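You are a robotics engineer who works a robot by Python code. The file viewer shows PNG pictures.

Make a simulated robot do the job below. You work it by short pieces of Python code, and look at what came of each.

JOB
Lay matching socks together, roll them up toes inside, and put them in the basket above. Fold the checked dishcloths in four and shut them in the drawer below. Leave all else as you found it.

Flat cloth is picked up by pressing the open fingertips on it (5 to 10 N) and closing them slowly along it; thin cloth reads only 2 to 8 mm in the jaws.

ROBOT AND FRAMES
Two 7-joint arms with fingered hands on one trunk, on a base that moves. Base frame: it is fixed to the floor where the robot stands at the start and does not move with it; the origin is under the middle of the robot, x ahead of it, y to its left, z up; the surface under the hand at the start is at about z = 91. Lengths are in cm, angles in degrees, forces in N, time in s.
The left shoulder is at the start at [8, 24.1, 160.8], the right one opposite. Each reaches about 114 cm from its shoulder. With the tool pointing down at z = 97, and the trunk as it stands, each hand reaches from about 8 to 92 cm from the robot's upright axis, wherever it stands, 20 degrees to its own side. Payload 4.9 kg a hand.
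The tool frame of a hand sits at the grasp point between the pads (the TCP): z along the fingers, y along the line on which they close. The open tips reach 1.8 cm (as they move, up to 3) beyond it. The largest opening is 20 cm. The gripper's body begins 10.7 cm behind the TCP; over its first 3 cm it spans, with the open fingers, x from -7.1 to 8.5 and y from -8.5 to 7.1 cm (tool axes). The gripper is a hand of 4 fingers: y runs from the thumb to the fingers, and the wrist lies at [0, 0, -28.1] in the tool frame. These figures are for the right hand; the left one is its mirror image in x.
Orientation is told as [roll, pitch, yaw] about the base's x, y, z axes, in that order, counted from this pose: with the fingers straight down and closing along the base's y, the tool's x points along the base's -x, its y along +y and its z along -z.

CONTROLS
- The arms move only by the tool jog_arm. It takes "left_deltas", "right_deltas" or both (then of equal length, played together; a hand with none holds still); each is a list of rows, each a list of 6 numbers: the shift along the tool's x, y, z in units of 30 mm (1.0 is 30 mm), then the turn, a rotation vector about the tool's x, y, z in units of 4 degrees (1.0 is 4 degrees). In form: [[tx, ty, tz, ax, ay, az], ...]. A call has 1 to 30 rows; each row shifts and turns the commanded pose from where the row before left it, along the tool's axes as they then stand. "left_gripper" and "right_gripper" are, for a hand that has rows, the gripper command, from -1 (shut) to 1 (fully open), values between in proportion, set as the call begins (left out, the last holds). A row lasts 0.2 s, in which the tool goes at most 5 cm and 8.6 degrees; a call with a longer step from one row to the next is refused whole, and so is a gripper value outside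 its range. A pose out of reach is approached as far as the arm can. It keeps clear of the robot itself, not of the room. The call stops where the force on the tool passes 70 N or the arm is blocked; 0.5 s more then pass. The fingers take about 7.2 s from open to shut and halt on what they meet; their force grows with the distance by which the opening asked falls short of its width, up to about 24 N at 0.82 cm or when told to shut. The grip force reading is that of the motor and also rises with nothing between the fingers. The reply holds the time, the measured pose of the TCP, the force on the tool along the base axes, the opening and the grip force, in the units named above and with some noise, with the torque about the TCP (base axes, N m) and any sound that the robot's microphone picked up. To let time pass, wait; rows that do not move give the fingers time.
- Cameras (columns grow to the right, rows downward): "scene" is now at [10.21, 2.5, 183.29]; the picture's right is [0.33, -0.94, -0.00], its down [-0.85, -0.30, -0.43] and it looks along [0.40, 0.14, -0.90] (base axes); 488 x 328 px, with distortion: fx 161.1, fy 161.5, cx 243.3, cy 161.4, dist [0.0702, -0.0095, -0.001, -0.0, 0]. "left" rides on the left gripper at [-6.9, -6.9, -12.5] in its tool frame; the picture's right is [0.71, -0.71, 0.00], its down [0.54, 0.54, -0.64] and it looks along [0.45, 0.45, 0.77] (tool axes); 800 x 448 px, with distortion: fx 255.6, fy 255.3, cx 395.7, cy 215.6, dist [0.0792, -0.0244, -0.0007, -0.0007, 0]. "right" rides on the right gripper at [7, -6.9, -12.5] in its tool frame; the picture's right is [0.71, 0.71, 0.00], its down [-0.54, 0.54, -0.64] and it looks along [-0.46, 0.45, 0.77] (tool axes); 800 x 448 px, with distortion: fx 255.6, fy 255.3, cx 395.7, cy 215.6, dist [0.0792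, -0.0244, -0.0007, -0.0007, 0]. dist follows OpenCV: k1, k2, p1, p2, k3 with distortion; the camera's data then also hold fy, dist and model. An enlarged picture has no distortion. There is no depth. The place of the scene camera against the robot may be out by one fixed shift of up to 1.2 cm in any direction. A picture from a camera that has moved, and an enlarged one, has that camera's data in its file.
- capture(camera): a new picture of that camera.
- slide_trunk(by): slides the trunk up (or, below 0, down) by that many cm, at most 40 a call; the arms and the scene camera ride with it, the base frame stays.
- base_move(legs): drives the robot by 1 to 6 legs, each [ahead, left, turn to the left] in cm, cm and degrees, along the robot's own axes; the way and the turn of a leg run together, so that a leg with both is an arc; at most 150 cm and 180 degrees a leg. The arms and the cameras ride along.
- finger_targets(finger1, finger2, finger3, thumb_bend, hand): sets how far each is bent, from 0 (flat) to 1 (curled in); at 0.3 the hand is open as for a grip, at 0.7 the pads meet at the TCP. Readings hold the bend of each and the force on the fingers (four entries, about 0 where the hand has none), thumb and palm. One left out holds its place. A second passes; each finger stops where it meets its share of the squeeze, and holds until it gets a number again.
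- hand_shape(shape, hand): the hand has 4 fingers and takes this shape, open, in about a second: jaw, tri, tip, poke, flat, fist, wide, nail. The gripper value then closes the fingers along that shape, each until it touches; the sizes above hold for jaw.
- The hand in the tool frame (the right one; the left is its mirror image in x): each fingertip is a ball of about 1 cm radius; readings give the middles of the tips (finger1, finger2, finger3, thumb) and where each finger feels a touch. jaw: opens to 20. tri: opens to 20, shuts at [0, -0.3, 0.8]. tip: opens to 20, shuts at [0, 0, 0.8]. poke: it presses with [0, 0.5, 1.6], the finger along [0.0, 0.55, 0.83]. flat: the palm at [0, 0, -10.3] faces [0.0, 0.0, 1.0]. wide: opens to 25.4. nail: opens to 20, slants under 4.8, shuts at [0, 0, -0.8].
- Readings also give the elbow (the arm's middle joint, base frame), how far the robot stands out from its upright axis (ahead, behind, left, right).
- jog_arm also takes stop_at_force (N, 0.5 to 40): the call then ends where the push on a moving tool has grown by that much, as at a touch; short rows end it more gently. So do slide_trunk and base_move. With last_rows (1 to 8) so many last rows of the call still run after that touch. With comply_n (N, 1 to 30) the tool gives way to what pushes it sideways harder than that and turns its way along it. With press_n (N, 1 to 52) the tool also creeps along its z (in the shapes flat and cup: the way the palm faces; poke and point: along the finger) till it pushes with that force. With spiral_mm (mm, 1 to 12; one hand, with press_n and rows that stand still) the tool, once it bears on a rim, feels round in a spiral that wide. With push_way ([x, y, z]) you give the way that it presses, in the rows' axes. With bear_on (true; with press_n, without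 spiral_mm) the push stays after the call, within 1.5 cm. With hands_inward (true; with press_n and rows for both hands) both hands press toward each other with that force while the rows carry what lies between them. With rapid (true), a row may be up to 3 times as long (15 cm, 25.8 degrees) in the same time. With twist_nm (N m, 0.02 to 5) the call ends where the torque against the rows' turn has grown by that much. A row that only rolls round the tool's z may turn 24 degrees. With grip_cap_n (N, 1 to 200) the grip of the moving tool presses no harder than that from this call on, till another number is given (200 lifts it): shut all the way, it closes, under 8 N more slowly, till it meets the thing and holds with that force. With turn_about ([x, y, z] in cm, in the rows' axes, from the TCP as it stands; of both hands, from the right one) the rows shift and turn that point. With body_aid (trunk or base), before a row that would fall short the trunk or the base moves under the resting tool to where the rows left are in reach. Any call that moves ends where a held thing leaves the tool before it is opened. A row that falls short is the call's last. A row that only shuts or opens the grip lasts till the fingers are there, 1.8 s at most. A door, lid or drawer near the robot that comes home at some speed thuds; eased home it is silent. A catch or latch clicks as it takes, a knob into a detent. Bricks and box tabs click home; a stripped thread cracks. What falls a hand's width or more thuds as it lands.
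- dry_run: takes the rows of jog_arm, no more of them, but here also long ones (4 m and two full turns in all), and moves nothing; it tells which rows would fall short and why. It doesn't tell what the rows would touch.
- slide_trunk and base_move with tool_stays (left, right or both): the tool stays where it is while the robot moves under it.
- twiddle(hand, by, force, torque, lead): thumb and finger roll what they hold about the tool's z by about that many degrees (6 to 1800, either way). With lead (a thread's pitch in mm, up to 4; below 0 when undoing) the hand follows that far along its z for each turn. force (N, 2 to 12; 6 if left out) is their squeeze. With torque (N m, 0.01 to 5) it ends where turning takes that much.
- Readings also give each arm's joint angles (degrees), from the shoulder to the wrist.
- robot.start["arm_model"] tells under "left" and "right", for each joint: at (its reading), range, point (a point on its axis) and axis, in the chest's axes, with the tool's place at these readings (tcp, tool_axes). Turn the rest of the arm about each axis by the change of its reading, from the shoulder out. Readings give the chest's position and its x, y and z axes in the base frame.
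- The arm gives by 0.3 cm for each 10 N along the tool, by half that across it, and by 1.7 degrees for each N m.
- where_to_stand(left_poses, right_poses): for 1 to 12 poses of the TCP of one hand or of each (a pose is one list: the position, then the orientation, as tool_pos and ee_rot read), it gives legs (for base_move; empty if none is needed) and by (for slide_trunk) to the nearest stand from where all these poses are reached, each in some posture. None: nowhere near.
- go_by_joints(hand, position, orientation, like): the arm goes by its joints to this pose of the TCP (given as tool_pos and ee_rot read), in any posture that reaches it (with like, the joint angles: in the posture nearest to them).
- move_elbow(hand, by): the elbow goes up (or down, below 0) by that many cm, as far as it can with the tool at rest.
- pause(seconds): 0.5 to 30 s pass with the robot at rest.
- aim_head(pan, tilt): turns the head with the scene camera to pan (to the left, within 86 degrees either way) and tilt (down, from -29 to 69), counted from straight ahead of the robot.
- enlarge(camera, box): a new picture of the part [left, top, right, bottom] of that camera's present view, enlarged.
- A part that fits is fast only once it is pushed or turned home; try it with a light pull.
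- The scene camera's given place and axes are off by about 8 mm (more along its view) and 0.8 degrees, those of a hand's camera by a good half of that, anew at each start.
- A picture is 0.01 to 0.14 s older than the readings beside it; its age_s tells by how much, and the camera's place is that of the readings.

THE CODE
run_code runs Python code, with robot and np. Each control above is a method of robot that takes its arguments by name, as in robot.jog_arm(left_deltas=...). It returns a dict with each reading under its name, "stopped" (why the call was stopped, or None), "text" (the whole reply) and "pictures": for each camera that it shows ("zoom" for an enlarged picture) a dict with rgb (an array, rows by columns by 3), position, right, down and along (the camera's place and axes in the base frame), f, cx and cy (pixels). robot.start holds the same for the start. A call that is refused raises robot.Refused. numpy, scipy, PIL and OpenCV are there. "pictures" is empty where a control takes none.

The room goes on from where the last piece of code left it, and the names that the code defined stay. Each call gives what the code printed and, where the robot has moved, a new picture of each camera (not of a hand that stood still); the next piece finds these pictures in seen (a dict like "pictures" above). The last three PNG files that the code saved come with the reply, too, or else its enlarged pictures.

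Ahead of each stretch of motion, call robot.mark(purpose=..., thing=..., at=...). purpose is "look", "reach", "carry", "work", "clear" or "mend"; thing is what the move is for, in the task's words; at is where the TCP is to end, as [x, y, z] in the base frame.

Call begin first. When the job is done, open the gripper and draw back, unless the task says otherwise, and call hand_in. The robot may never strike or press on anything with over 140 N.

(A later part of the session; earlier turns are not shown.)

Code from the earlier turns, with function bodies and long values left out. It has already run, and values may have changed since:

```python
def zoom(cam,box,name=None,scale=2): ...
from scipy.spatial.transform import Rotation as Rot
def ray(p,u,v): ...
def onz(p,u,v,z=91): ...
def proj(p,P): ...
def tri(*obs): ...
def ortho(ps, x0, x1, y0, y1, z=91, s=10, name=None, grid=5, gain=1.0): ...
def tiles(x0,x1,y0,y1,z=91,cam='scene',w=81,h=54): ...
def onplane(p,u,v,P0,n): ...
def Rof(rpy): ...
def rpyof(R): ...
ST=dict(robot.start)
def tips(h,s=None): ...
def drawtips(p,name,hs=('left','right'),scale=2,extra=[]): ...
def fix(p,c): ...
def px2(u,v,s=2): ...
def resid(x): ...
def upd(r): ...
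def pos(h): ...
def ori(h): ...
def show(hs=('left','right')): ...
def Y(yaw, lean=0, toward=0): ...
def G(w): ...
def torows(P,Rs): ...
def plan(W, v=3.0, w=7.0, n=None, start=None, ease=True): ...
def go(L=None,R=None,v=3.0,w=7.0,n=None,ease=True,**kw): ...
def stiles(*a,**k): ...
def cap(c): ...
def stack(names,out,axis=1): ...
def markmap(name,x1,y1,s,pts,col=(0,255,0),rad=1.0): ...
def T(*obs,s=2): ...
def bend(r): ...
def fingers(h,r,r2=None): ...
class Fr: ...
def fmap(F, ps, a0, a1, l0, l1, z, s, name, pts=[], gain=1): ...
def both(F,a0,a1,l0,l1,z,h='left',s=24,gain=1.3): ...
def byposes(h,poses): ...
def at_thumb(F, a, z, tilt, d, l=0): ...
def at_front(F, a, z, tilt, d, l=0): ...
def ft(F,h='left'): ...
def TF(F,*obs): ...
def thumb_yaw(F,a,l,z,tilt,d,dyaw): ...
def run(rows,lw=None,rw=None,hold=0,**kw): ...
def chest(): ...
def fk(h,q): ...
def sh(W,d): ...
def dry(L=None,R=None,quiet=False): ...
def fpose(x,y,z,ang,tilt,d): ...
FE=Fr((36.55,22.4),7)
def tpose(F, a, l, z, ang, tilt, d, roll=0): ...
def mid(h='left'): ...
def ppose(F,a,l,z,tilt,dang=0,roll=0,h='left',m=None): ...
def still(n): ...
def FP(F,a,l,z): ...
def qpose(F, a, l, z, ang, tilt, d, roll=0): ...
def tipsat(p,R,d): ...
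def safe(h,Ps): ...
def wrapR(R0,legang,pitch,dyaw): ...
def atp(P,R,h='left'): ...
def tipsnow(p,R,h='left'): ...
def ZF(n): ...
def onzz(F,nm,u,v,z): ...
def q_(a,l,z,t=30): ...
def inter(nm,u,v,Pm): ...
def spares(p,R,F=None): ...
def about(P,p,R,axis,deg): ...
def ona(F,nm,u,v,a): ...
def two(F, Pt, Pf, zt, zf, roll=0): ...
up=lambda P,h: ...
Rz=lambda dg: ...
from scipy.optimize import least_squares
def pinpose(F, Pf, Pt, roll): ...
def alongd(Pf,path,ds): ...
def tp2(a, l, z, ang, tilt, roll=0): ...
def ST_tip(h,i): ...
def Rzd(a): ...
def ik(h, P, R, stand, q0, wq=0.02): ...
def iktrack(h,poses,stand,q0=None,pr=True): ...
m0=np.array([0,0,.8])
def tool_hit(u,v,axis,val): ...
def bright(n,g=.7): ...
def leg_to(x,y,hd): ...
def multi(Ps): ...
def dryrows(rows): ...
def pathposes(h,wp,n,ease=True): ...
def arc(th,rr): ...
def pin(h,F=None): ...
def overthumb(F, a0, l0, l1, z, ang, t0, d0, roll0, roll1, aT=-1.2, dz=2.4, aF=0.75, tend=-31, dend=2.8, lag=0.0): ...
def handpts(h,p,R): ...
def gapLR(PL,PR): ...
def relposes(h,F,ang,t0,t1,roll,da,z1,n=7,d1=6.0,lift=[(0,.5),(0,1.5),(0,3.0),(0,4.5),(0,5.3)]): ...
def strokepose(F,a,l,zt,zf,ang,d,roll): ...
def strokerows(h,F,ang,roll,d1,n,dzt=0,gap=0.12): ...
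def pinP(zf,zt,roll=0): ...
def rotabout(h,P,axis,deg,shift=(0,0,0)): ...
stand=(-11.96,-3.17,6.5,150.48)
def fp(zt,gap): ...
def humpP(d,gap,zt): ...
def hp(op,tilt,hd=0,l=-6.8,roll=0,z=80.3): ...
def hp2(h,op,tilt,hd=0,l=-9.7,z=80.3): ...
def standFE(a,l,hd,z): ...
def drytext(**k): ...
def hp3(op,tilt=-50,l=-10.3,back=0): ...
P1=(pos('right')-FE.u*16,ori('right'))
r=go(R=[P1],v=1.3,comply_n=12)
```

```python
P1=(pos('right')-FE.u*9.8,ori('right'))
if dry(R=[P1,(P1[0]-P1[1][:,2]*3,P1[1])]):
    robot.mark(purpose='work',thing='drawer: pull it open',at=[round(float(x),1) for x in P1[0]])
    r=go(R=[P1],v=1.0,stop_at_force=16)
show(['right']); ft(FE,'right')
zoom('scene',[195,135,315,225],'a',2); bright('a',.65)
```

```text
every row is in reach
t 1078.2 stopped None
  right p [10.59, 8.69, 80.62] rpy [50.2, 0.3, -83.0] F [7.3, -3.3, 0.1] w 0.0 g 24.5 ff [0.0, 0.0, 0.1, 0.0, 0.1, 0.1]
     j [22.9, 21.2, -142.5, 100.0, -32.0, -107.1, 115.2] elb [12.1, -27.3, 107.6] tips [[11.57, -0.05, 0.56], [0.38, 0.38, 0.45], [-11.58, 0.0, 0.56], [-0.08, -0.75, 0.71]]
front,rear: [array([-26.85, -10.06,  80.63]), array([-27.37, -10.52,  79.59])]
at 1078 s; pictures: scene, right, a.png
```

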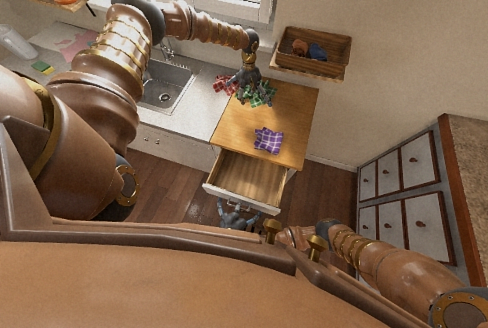

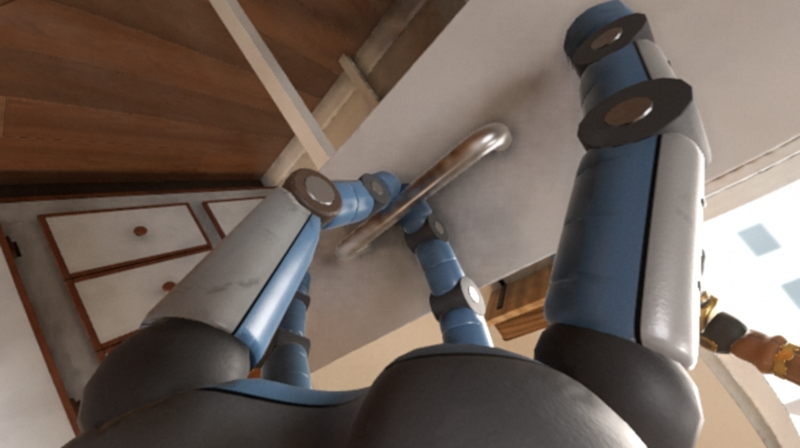

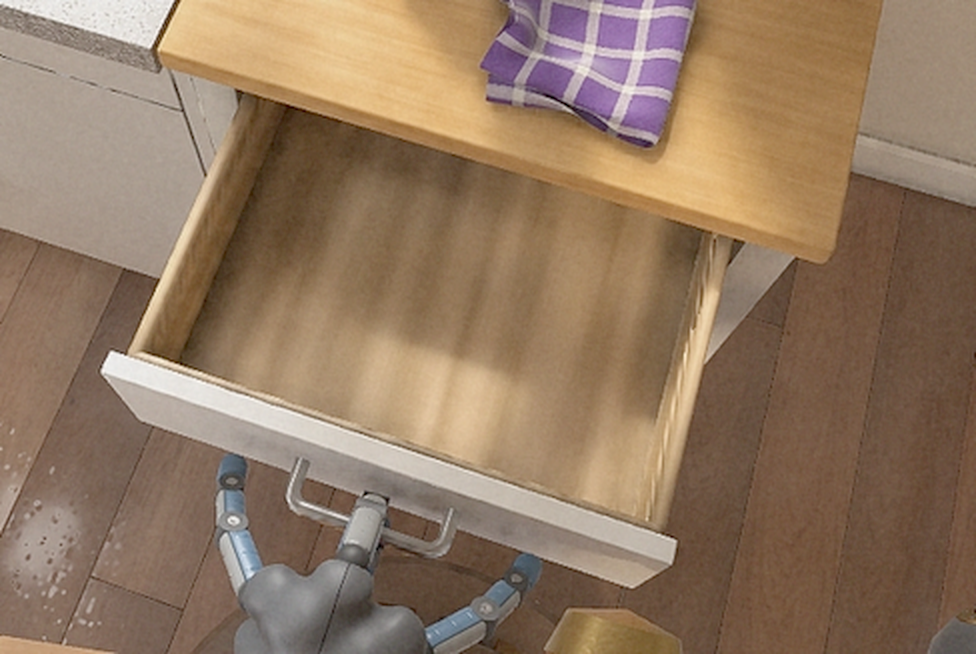

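```python
for z in (87.5,88.2): print('panel',z,[onzz(FE,'a',u,v,z) for u,v in [(100,370),(674,565),(112,352),(677,538)]])
for z in (85,86,87): print('wall top',z,[onzz(FE,'a',u,v,z) for u,v in [(243,95),(131,348),(142,352),(717,238),(650,525),(665,530),(400,432)]])
for z in (74,75,76,77): print('floor',z,[onzz(FE,'a',u,v,z) for u,v in [(286,110),(182,362),(700,235),(645,505)]])
```

```text
panel 87.5 [array([-24.63,  11.51,  87.5 ]), array([-24.79, -31.28,  87.5 ]), array([-23.11,  11.24,  87.5 ]), array([-22.97, -31.08,  87.5 ])]
panel 88.2 [array([-24.76,  11.28,  88.2 ]), array([-24.91, -31.16,  88.2 ]), array([-23.25,  11.01,  88.2 ]), array([-23.12, -30.96,  88.2 ])]
wall top 85 [array([ 1.12, 10.84, 85.  ]), array([-21.86,  10.84,  85.  ]), array([-21.89,   9.93,  85.  ]), array([  0.99, -29.33,  85.  ]), array([-22.19, -29.48,  85.  ]), array([-22.19, -30.57,  85.  ]), array([-21.49, -10.48,  85.  ])]
wall top 86 [array([ 0.65, 10.52, 86.  ]), array([-22.07,  10.52,  86.  ]), array([-22.1 ,   9.62,  86.  ]), array([  0.52, -29.19,  86.  ]), array([-22.4 , -29.33,  86.  ]), array([-22.4 , -30.41,  86.  ]), array([-21.71, -10.55,  86.  ])]
wall top 87 [array([ 0.17, 10.2 , 87.  ]), array([-22.28,  10.2 ,  87.  ]), array([-22.31,   9.31,  87.  ]), array([  0.04, -29.04,  87.  ]), array([-22.61, -29.18,  87.  ]), array([-22.61, -30.25,  87.  ]), array([-21.93, -10.63,  87.  ])]
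floor 74 [array([ 6.17,  9.95, 74.  ]), array([-19.29,   9.75,  74.  ]), array([  6.04, -29.44,  74.  ]), array([-18.49, -30.35,  74.  ])]
floor 75 [array([ 5.69,  9.68, 75.  ]), array([-19.5 ,   9.47,  75.  ]), array([  5.56, -29.31,  75.  ]), array([-18.71, -30.21,  75.  ])]
floor 76 [array([ 5.22,  9.4 , 76.  ]), array([-19.72,   9.2 ,  76.  ]), array([  5.09, -29.18,  76.  ]), array([-18.93, -30.07,  76.  ])]
floor 77 [array([ 4.74,  9.13, 77.  ]), array([-19.93,   8.93,  77.  ]), array([  4.61, -29.05,  77.  ]), array([-19.16, -29.93,  77.  ])]
at 1078 s; pictures: none, as the robot has not moved
```

```python
p0,R_=pos('right'),ori('right')
d0=9.7
H=qpose(FE,8.3,-15.6,96.0,7,-14,d0)
W=[(p0-R_[:,2]*2.6,R_),ppose(FE,-29.3,-11,89,-42,0,0,'right',m0),ppose(FE,-22,-12.5,97,-30,0,0,'right',m0),ppose(FE,-6,-15,98.5,-17,0,0,'right',m0),H]
rows=plan({'right':W},v=2.6,w=6); P_,R2=plan.poses['right']
for p,Rr in list(zip(P_,R2))[::2]: print(np.round(FE.of(p+Rr@np.array([0,2.3,.8])),1),np.round(FE.of(p+Rr@np.array([0,6.3,-5.3])),1),np.round(FE.of(p+Rr@np.array([0,-2.3,.8])),1))
print(dryrows(rows))
```

```text
[-25.4 -10.5  81.9] [-27.5 -10.5  88.9] [-28.3 -10.4  78.3]
[-26.5 -10.4  82.5] [-28.6 -10.5  89.5] [-29.4 -10.4  79. ]
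[-27.5 -10.6  85.2] [-29.3 -10.6  92.2] [-30.6 -10.6  81.7]
[-27.6 -11.   90.3] [-28.7 -11.   97.5] [-31.  -11.   87.2]
[-25.4 -11.5  94.7] [-25.9 -11.5 102. ] [-29.1 -11.5  92. ]
[-20.9 -12.4  97.9] [-20.6 -12.4 105.2] [-24.8 -12.4  95.5]
[-16.3 -13.1  98.7] [-15.5 -13.1 105.9] [-20.4 -13.1  96.6]
[-11.  -14.   99.1] [ -9.7 -14.  106.3] [-15.3 -14.   97.3]
[ -5.6 -14.8  99.2] [ -3.8 -14.8 106.3] [-10.  -14.8  97.8]
[ -0.7 -15.3  98.6] [  1.5 -15.3 105.6] [ -5.1 -15.3  97.4]
[  3.5 -15.5  96.7] [  5.8 -15.5 103.7] [ -1.  -15.5  95.6]
[  5.6 -15.6  95.5] [  8.  -15.6 102.4] [  1.1 -15.6  94.4]
every row is in reach
True
at 1078 s; pictures: scene
```

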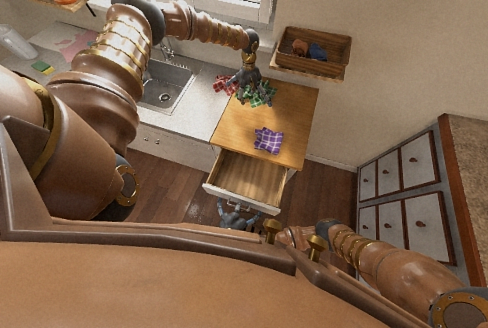

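```python
robot.mark(purpose='clear',thing='drawer handle',at=[round(float(x),1) for x in W[1][0]])
r=run({'right':[[0.]*6]*5},rw=2.5); show(['right']); ft(FE,'right')
dd=np.linalg.norm(tips('right')[1]-tips('right')[3]); print(dd)
if dd>3.8:
    p0,R_=pos('right'),ori('right'); W[0]=(p0-R_[:,2]*2.6,R_)
    rows=plan({'right':W},v=2.6,w=6)['right']
    r=run({'right':rows[:8]})
    if not r['bad']:
        robot.mark(purpose='reach',thing='purple checked dishcloth, folded in four',at=[round(float(x),1) for x in H[0]])
        r=run({'right':rows[8:]},rw=d0-1.9)
show(['right']); ft(FE,'right')
both(FE,-4,24,-28,-2,91.8,'right',24,1.4)
zoom('right',[270,60,570,300],'c',2); bright('c',.7)
```

```text
t 1081.2 stopped None
  right p [10.46, 8.75, 80.6] rpy [50.2, 0.3, -82.7] F [-0.5, -1.0, -1.8] w 2.43 g 0.1 ff [0.1, 3.8, 0.0, 0.0, 0.0, 0.1]
     j [22.9, 21.2, -142.6, 100.0, -32.1, -107.0, 115.2] elb [12.1, -27.3, 107.6] tips [[14.5, -0.01, -1.31], [0.08, 2.22, 0.89], [-14.54, 0.04, -1.29], [0.03, -2.19, 0.77]]
front,rear: [array([-25.45, -10.28,  81.74]), array([-28.37, -10.33,  78.42])]
4.411915683691158
t 1087.0 stopped None
  right p [41.75, 7.25, 95.73] rpy [13.9, -0.2, -83.2] F [0.0, -0.6, 1.1] w 7.73 g 0.0 ff [0.0, 0.1, 0.0, 0.0, 0.1, 0.0]
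     j [83.3, -19.3, -107.1, 111.4, -24.4, -102.1, 13.8] elb [-1.0, -9.6, 108.7] tips [[14.5, -0.01, -1.31], [-0.03, 4.73, 0.87], [-14.54, 0.04, -1.29], [-0.03, -4.79, 0.84]]
front,rear: [array([  8.12, -15.72,  96.02]), array([ -1.13, -15.69,  93.76])]
at 1087 s; pictures: scene, right, o.png, c.png
```

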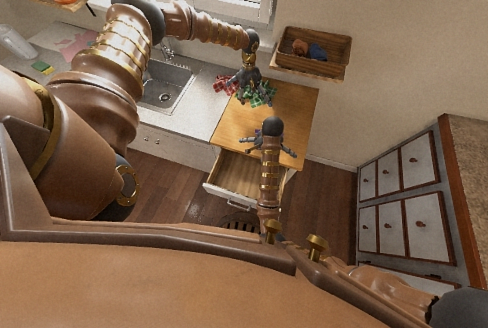

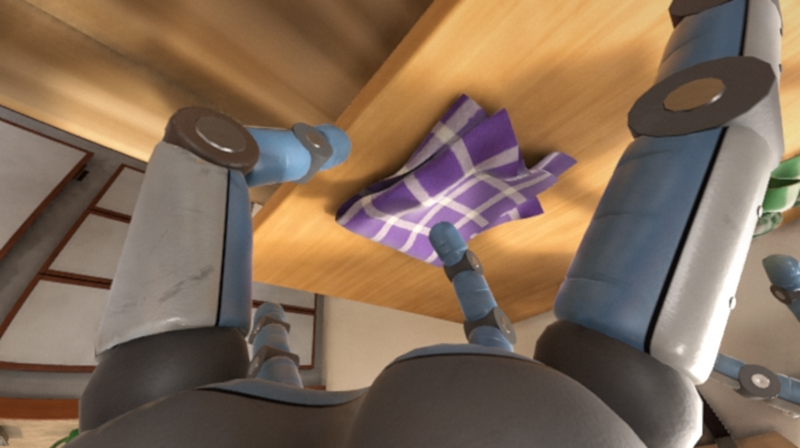

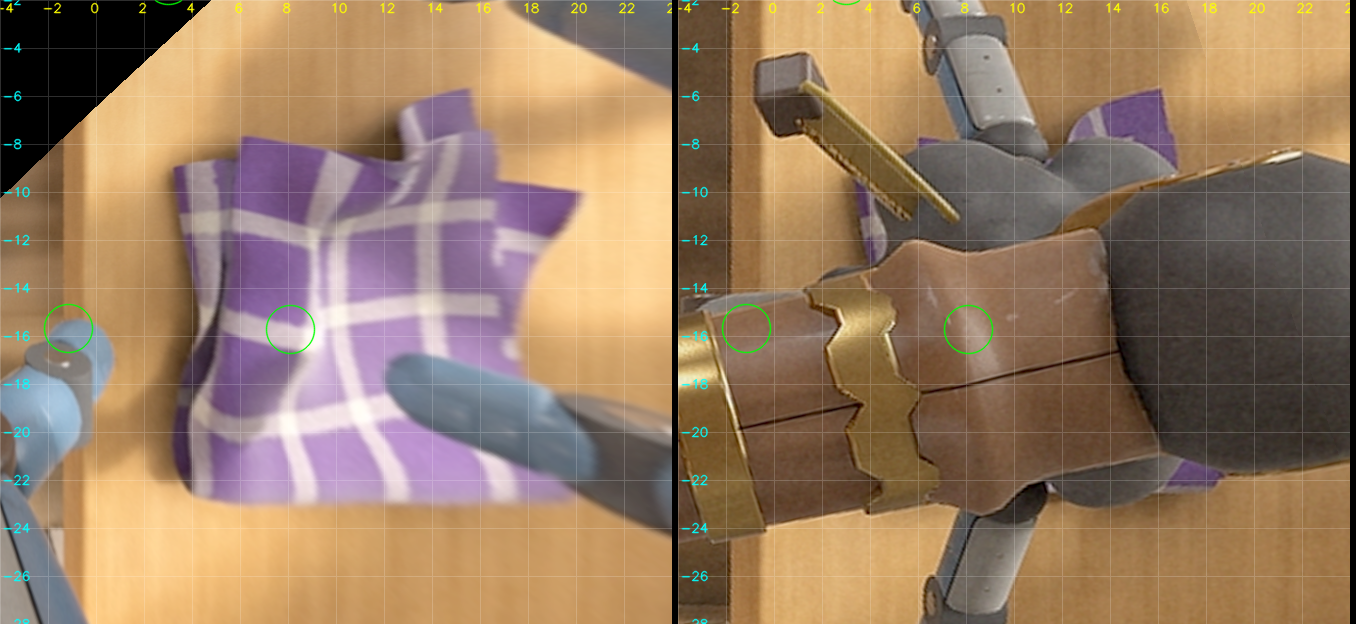

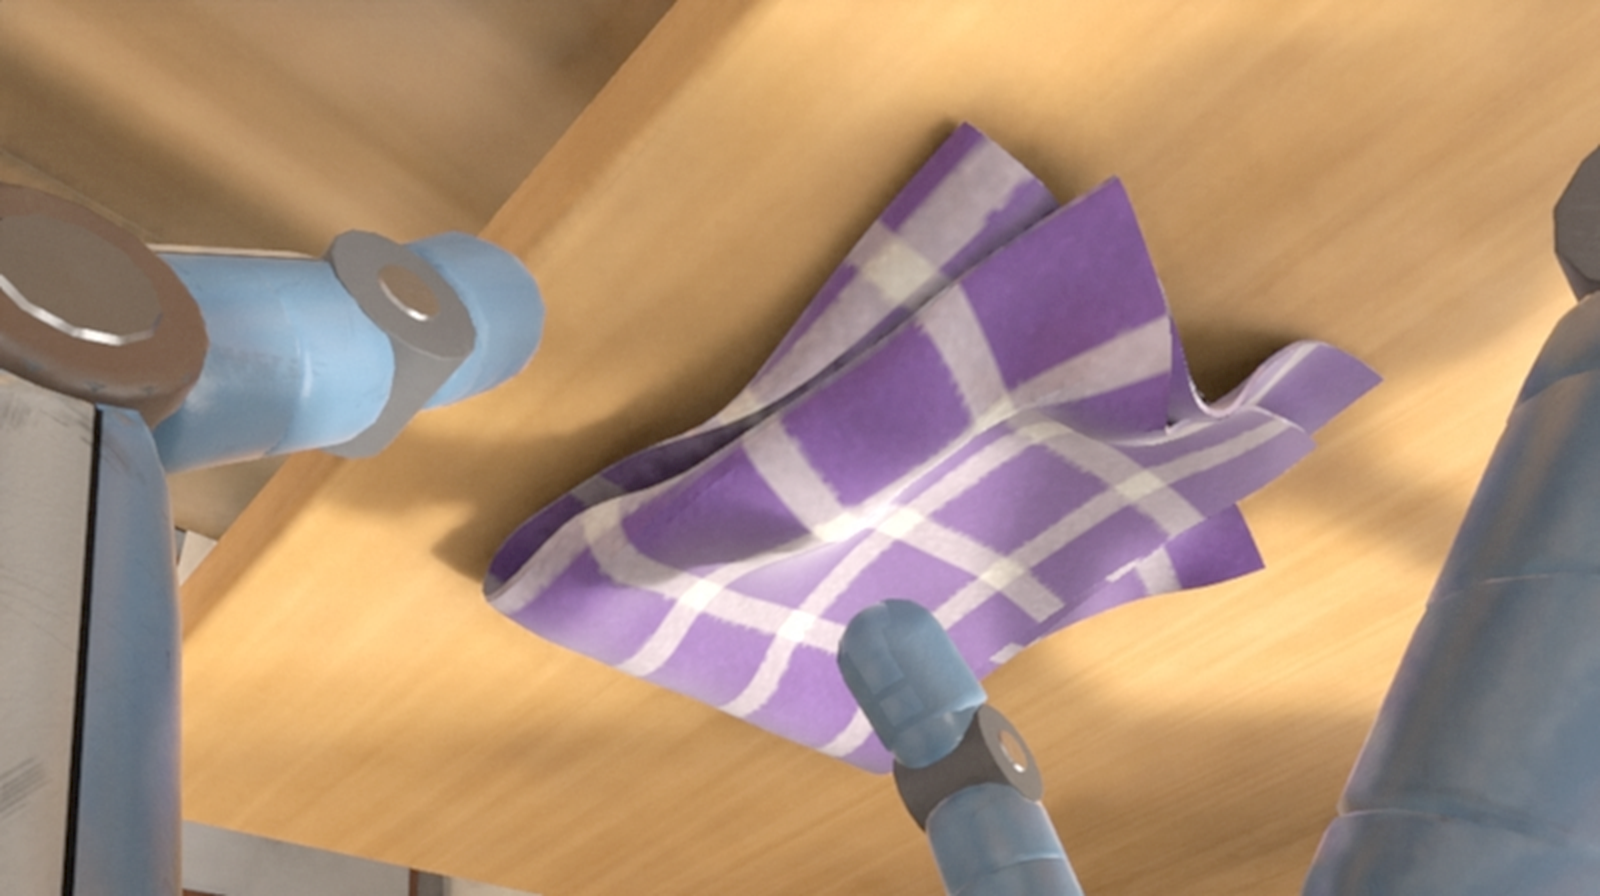

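```python
land=[qpose(FE,8.0,-15.8,z,7,-14.5,9.55) for z in (95.3,94.2,93.2,92.6,92.25,92.1,92.08)]
import io,contextlib
with contextlib.redirect_stdout(io.StringIO()): ot=overthumb(FE,8.0,-15.8,-15.8,92.25,7,-14.5,9.55,0,0,aT=-1.3,aF=0.6,dend=2.3)
carry=[ppose(FE,-1,-15.8,98,-31,0,0,'right',m0),ppose(FE,-5,-16,104.5,-30,0,0,'right',m0),ppose(FE,-4.5,-16.5,96,-30,0,0,'right',m0),ppose(FE,-3.2,-17,88.3,-30,0,0,'right',m0),ppose(FE,-12.5,-17,80,-8,0,0,'right',m0)]
Ps=[land[-1]]+ot[::2]+carry
drytext(right_deltas=byposes('right',Ps)['right'])
iktrack('right',[land[-1],ot[12]]+carry,stand);
```

```text
every row is in reach
[ 75. -26. -92. 107. -29. -92.   8.] 0.01 [ -4.  -6. 110.]
[  62.   22. -129.  116.  -24.  -87.   69.] 0.02 [ 10. -36. 108.]
[  59.   12. -113.  124.  -14. -101.   51.] 0.01 [  7. -30. 106.]
[  59.    6. -113.  133.  -19. -111.   44.] 0.03 [  4. -27. 106.]
[  59.   19. -121.  125.  -10. -102.   61.] 0.01 [ 10. -34. 108.]
[  55.   26. -123.  116.   -7.  -92.   71.] 0.01 [ 14. -37. 109.]
[  50.   29. -123.  110.   17.  -91.   76.] 0.01 [ 16. -37. 110.]
at 1087 s; pictures: scene
```

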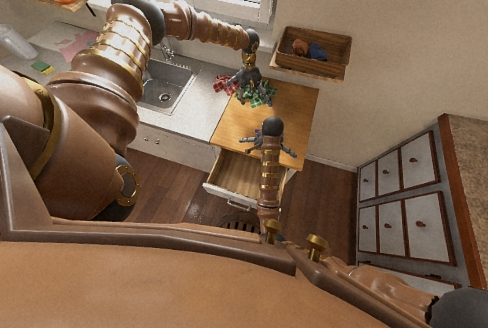

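```python
robot.mark(purpose='reach',thing='purple checked dishcloth, folded in four',at=[round(float(x),1) for x in land[-1][0]])
r=upd(robot.move_elbow(hand='right',by=9)); show(['right']); ft(FE,'right')
```

```text
t 1088.9 stopped None
  right p [41.73, 7.21, 95.71] rpy [13.9, -0.2, -83.2] F [1.0, -0.1, 1.2] w 7.73 g 0.1 ff [0.0, 0.0, 0.0, 0.0, 0.0, 0.0]
     j [78.5, -42.1, -85.1, 111.5, -41.6, -88.6, -6.9] elb [-6.4, 3.5, 117.1] tips [[14.5, -0.01, -1.31], [-0.03, 4.73, 0.87], [-14.54, 0.04, -1.29], [-0.03, -4.79, 0.84]]
front,rear: [array([  8.09, -15.75,  96.  ]), array([ -1.16, -15.73,  93.74])]
at 1089 s; pictures: scene
```

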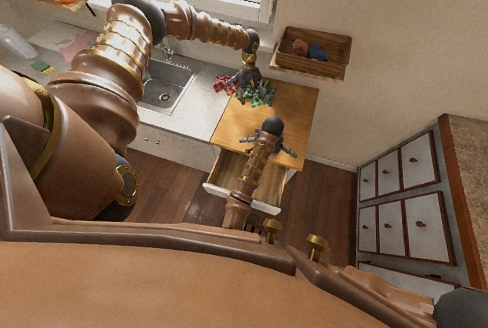

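```python
def toW(h,q,st=stand):
    Rc=Rzd(st[2]); c=np.array([st[0],st[1],st[3]])+Rc@np.array([0.9,0,0]); p,r,pts,_=fk(h,q); return Rc@p+c,Rc@r,Rc@pts[3]+c
def ikj2(h,P,R,j2,q0,st=stand):
    def res(x):
        q=np.array([x[0],j2,*x[1:]]); p,r,_=toW(h,q,st); return np.r_[p-P,np.degrees(Rot.from_matrix(R.T@r).as_rotvec())*.5]
    s=least_squares(res,np.r_[q0[0],q0[2:]]); return np.array([s.x[0],j2,*s.x[1:]]),np.linalg.norm(s.fun)
q0=np.array(ST['right_joint angles']); P,Rr,_=toW('right',q0); print(P,pos('right'))
q=q0.copy(); fam={}
for j2 in range(-40,61,10):
    q,e=ikj2('right',P,Rr,j2,q); fam[j2]=q; print(np.round(q),round(e,2),np.round(toW('right',q)[2]))
for j2 in (10,20,30,40):
    dev=[FE.of(toW('right',q0+(fam[j2]-q0)*s)[0])-FE.of(P) for s in np.linspace(0,1,9)]; print(j2,np.round(dev[2],1),np.round(dev[4],1),np.round(dev[6],1))
```

```text
[41.81  6.78 96.1 ] [41.73  7.21 95.71]
[ 78. -40. -87. 112. -40. -90.  -5.] 0.0 [ -6.   2. 116.]
[ 78. -30. -94. 112. -33. -97.   3.] 0.0 [ -4.  -3. 112.]
[  83.  -20. -106.  112.  -25. -102.   13.] 0.0 [ -1.  -9. 109.]
[ 106.  -10. -137.  111.  -15. -106.   25.] 0.0 [  4. -16. 107.]
[ 797.    0. -833.  118.   -8. -100.   32.] 4.15 [  2. -23. 106.]
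[ 723.   10. -763.  111.   -2. -108.   39.] 0.0 [ 10. -23. 107.]
[ 746.   20. -794.  111.    9. -107.   52.] 0.0 [ 16. -28. 109.]
[ 750.   30. -806.  112.   19. -105.   63.] 0.0 [ 22. -32. 112.]
[ 751.   40. -813.  112.   27. -100.   73.] 0.0 [ 27. -34. 116.]
[ 749.   50. -820.  112.   35.  -95.   82.] 0.0 [ 32. -35. 121.]
[ 746.   60. -826.  112.   42.  -88.   91.] 0.0 [ 37. -35. 127.]
10 [ 18.9 -49.8  19. ] [ -9.5  -6.4 -10.7] [ 0.7 -9.  -4.3]
20 [ 16.5 -47.3  12.8] [-4.9 -2.5 -7.3] [-10.3   3.3  -7.4]
30 [ 15.7 -43.3   9.1] [-3.  -1.2 -6.2] [-20.4  15.8  -5.6]
40 [ 15.1 -38.8   6.3] [-1.8 -0.1 -5.6] [-30.6  27.   -0.3]
at 1089 s; pictures: none, as the robot has not moved
```

```python
r=robot.dry_run(right_deltas=byposes('right',land+ot)['right']); print(r['text']); print([k for k in r])
drytext(right_deltas=byposes('right',[land[-1]]+ot[::2]+carry)['right'])
```

```text
every row is in reach
right fingertips at the last pose, as now bent (base frame): [[35.2, 21.0, 93.4], [42.2, 7.2, 94.1], [38.8, -7.9, 93.4], [34.0, 6.2, 89.1]]
['stopped', 'text', 'every row is in reach', 'right fingertips at the last pose, as now bent (base frame)', 'pictures']
every row is in reach
at 1089 s; pictures: scene
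```

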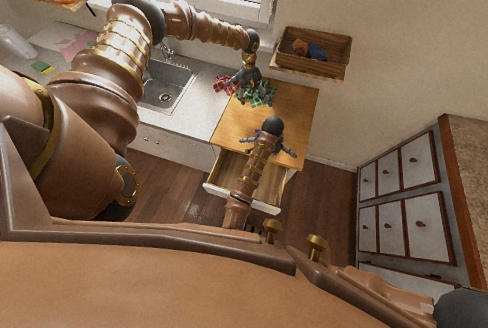

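```python
r=run(multi({'right':land})); show(['right']); ft(FE,'right')
zf=FE.of(tips('right')[1])[2]
if not r['bad']:
    with contextlib.redirect_stdout(io.StringIO()): ot=overthumb(FE,8.0,-15.8,-15.8,zf,7,-14.5,9.55,0,0,aT=-1.3,aF=0.6,dend=2.3)
    t0=ST['clock']; r=run(multi({'right':ot[:8]}),rw=9.55-8*0.556-1.9,grip_cap_n=20); print(ST['clock']-t0); show(['right']); ft(FE,'right')
zoom('right',[290,80,560,290],'c',2); bright('c',.7)
```

```text
right rows 7 max step 1.1 cm 0.7 deg
t 1090.8 stopped None
  right p [41.61, 7.19, 91.81] rpy [14.7, 0.0, -83.2] F [0.3, -1.0, 5.9] w 7.94 g 0.1 ff [0.0, 0.0, 0.0, 0.1, 0.1, 0.0]
     j [76.5, -40.5, -81.5, 108.4, -39.1, -83.7, -5.2] elb [-7.1, 2.2, 116.1] tips [[14.5, -0.01, -1.31], [0.03, 4.88, 0.74], [-14.54, 0.04, -1.29], [-0.03, -4.79, 0.84]]
front,rear: [array([  8.08, -15.7 ,  92.33]), array([ -1.25, -15.73,  89.78])]
right rows 8 max step 0.4 cm 3.0 deg
3.400000000000091
t 1094.2 stopped None
  right p [38.89, 6.78, 92.0] rpy [27.7, -0.1, -82.6] F [-2.9, -1.9, 9.0] w 2.09 g 3.3 ff [1.6, 0.0, 1.8, 0.0, 4.9, 0.0]
     j [37.9, -15.1, -69.3, 115.6, -26.3, -84.0, 23.3] elb [-7.9, -17.4, 107.0] tips [[12.3, 0.19, 0.35], [-0.04, 1.15, 0.19], [-12.28, 0.21, 0.24], [-0.01, -1.91, 0.66]]
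front,rear: [array([  1.53, -15.82,  92.37]), array([ -0.97, -15.81,  90.53])]
at 1094 s; pictures: scene, right, c.png
```

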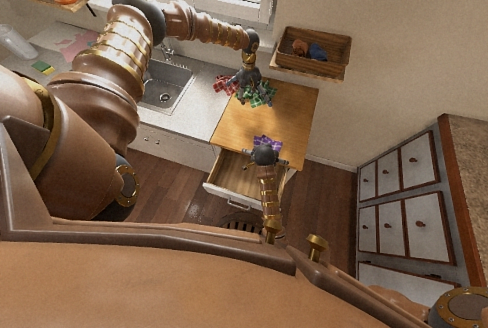

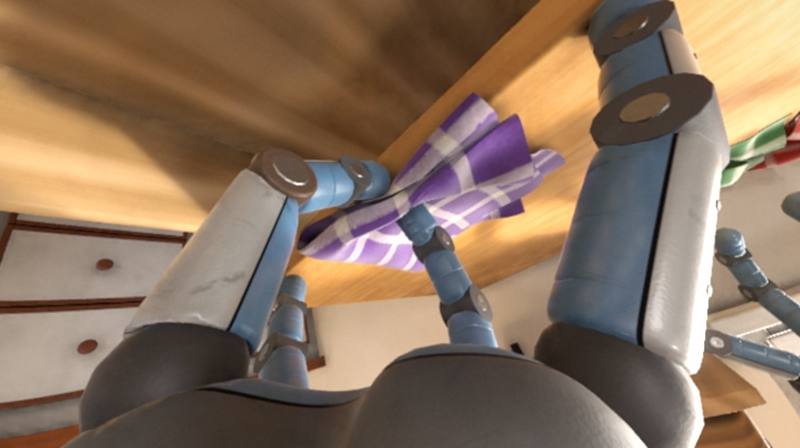

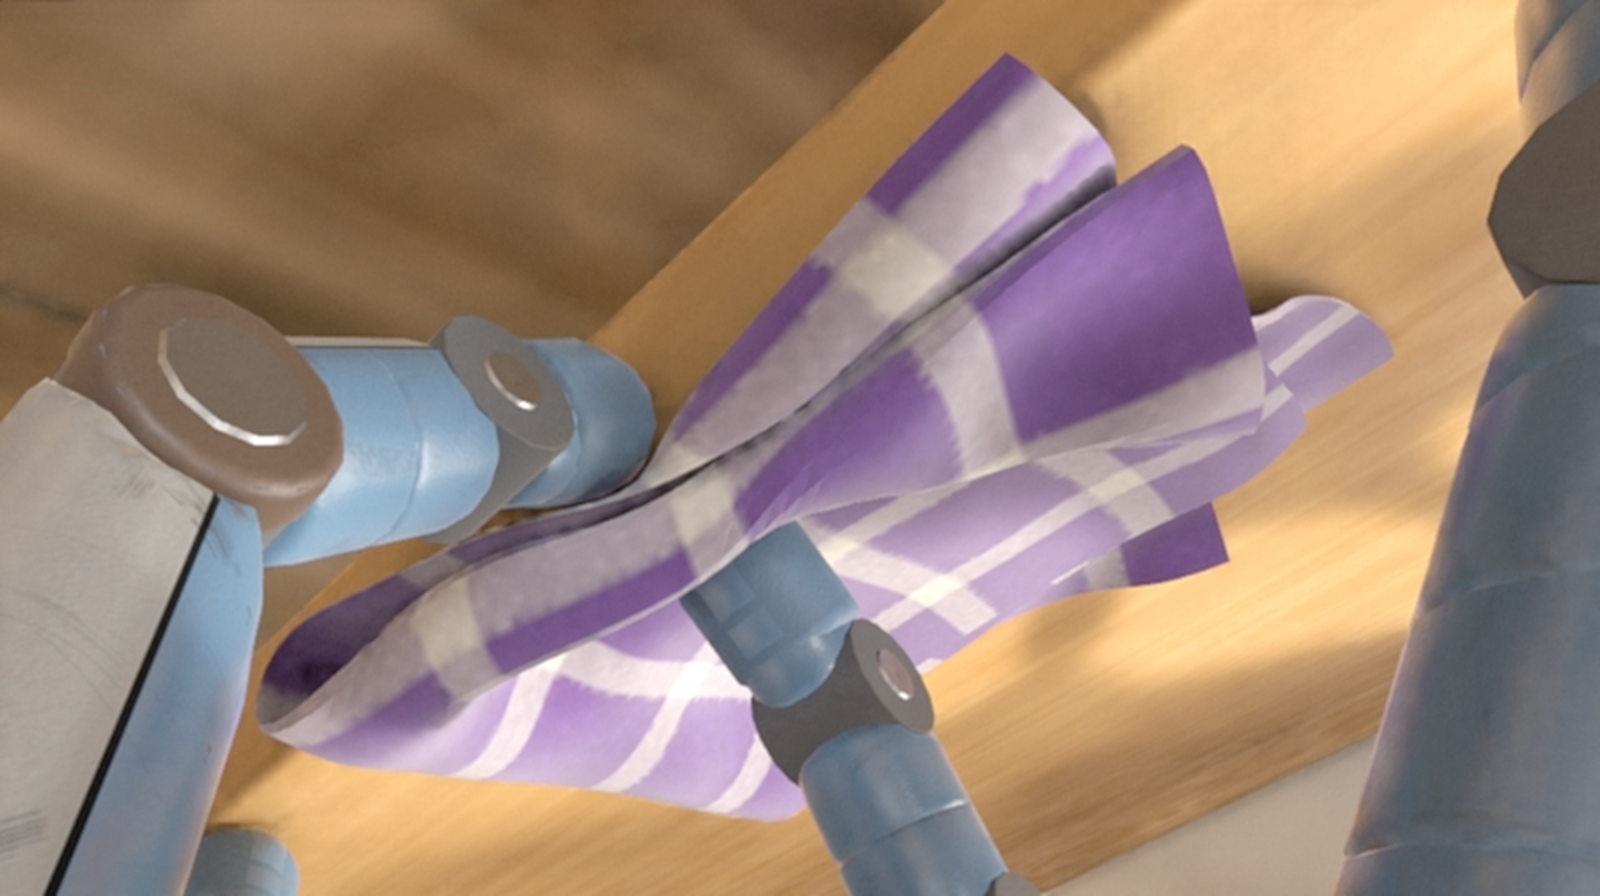

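```python
Hh=qpose(FE,3.7,-15.8,94.6,7,-25,5.6)
p0,R_=pos('right'),ori('right')
Pr=[(p0+np.array([0,0,z])-FE.u*0.15*min(z,1),R_) for z in (0.5,1.3,2.0)]+[Hh]*4
robot.mark(purpose='mend',thing='purple checked dishcloth: take a deeper hold',at=[round(float(x),1) for x in Hh[0]])
r=run(multi({'right':Pr}),rw=3.7); show(['right']); ft(FE,'right')
zoom('right',[290,80,560,290],'c',2); bright('c',.7)
fmap(FE,cap('right'),-6,20,-28,-2,91.9,26,'o',tips('right'),1.4)
```

```text
right rows 7 max step 0.8 cm 2.7 deg
t 1096.1 stopped None
  right p [39.48, 6.8, 93.89] rpy [25.2, 0.1, -83.2] F [1.0, -2.0, 0.1] w 3.69 g 0.1 ff [0.0, 0.0, 0.0, 0.0, 0.0, 0.0]
     j [43.8, -10.0, -77.9, 116.6, -22.7, -91.5, 26.6] elb [-4.2, -18.6, 106.3] tips [[14.62, 0.0, -1.3], [0.03, 2.82, 0.72], [-14.67, -0.05, -1.29], [-0.01, -2.81, 0.85]]
front,rear: [array([  3.87, -15.82,  94.44]), array([ -1.17, -15.84,  91.92])]
at 1096 s; pictures: scene, right, c.png, o.png
```

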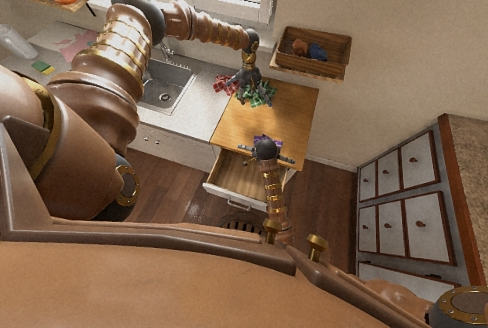

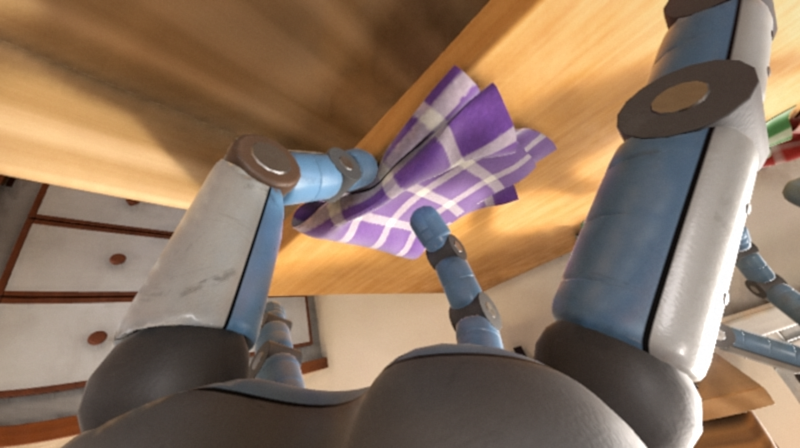

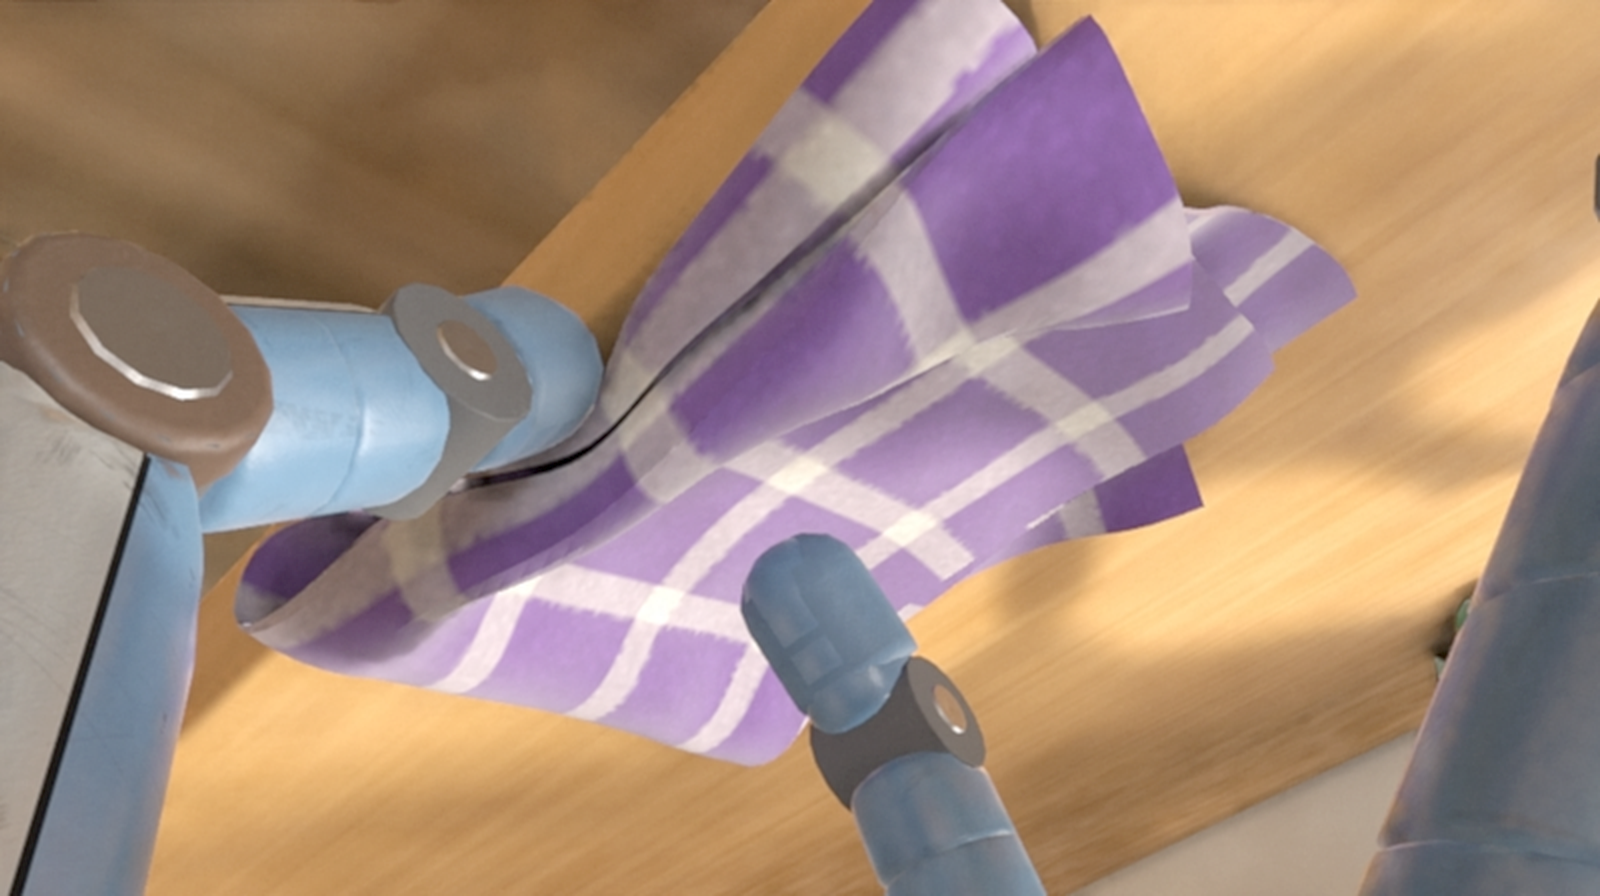

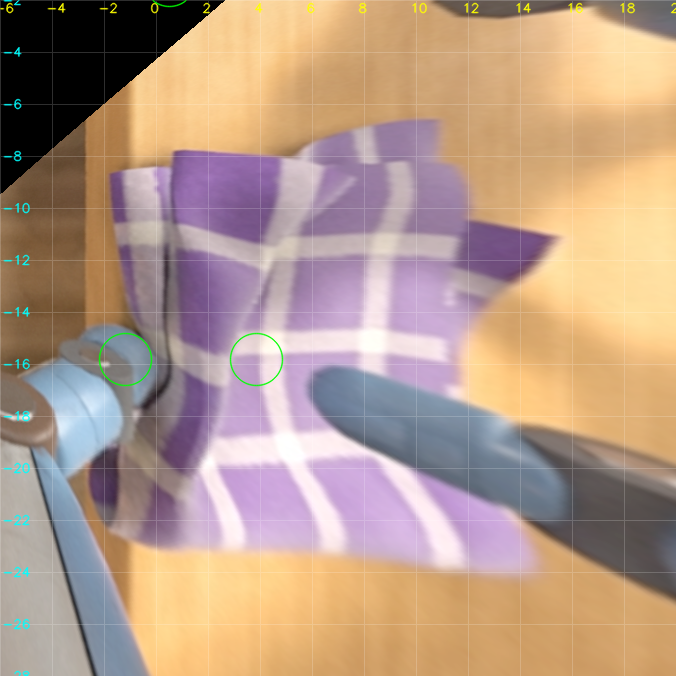

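```python
Pr=[qpose(FE,a,-15.9,z,7,-25,5.63) for a,z in [(3.5,94.1),(3.4,93.4),(3.6,92.8),(3.75,92.35),(3.75,92.12),(3.75,92.1)]]
Pr+=[qpose(FE,a,-15.9,92.1,7,t,5.63) for a,t in [(3.5,-26),(3.0,-29),(2.3,-33),(1.6,-37),(1.1,-40),(0.8,-42),(0.75,-42)]]
rows=multi({'right':Pr})
if dryrows(rows):
    t0=ST['clock']; r=run(rows); print(ST['clock']-t0)
show(['right']); ft(FE,'right')
zoom('right',[290,80,560,290],'c',2); bright('c',.7)
```

```text
right rows 13 max step 0.7 cm 4.0 deg
every row is in reach
4.5
t 1100.6 stopped None
  right p [36.63, 6.34, 90.9] rpy [42.0, 0.0, -82.9] F [4.5, -0.4, 4.2] w 3.82 g 0.1 ff [0.0, 0.0, 0.1, 0.1, 0.0, 0.0]
     j [3.7, -19.0, -42.4, 116.6, -36.8, -66.9, 36.1] elb [-13.0, -23.8, 107.2] tips [[14.62, 0.0, -1.3], [0.03, 2.82, 0.72], [-14.67, -0.05, -1.29], [0.03, -2.81, 0.78]]
front,rear: [array([  0.7 , -15.92,  92.25]), array([ -3.44, -15.92,  88.44])]
at 1101 s; pictures: scene, right, c.png
```

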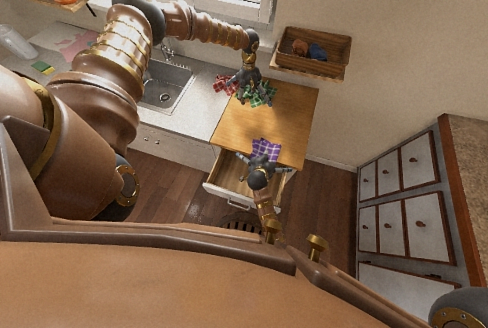

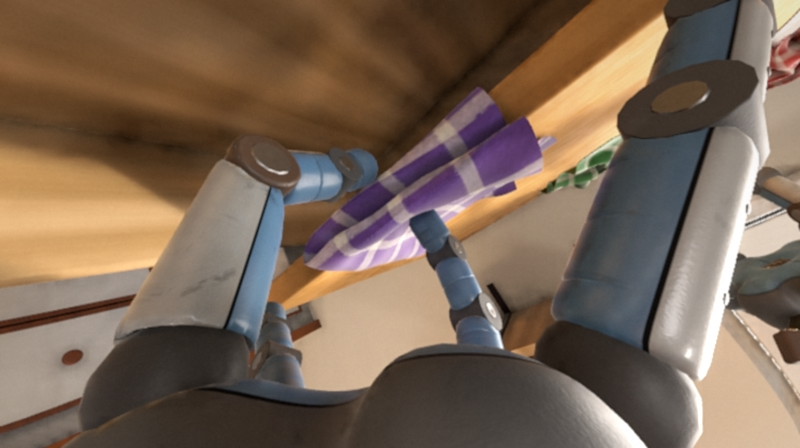

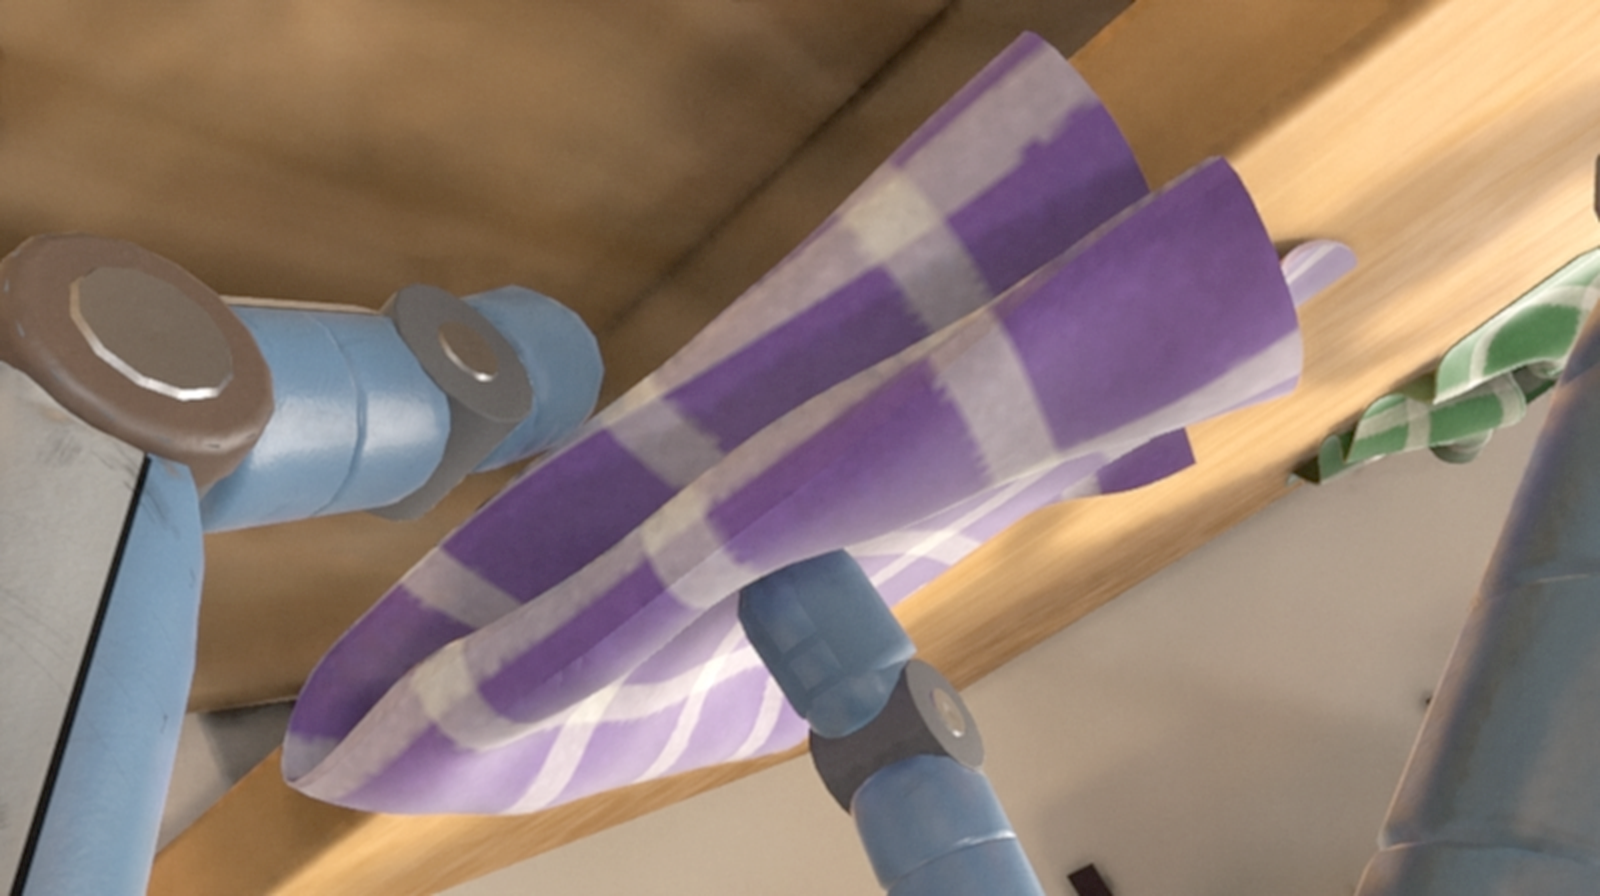

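```python
zf=FE.of(tips('right')[1])[2]
Pr=[qpose(FE,0.7,-15.9,zf+0.01*k,7,t,max(2.3,5.63-0.556*k)) for k,t in zip(range(1,10),(-42,-42,-42,-42,-41,-39,-36,-34,-33))]
r=run(multi({'right':Pr}),rw=0,grip_cap_n=22)
show(['right']); ft(FE,'right')
zoom('right',[290,80,560,290],'c',2); bright('c',.7)
```

```text
right rows 9 max step 0.3 cm 3.0 deg
t 1102.9 stopped None
  right p [37.56, 6.56, 92.25] rpy [33.1, -0.2, -82.8] F [-1.5, -1.7, -1.2] w 1.1 g 0.1 ff [0.0, 0.1, 0.0, 0.0, 0.0, 0.1]
     j [6.1, -11.7, -45.6, 117.7, -27.5, -81.6, 33.3] elb [-7.4, -23.1, 106.1] tips [[14.38, 0.02, -1.08], [0.0, 2.3, 0.84], [-14.58, 0.01, -1.37], [-0.08, -0.88, 0.95]]
front,rear: [array([  1.46, -15.83,  92.8 ]), array([ -1.15, -15.93,  90.97])]
at 1103 s; pictures: scene, right, c.png
```

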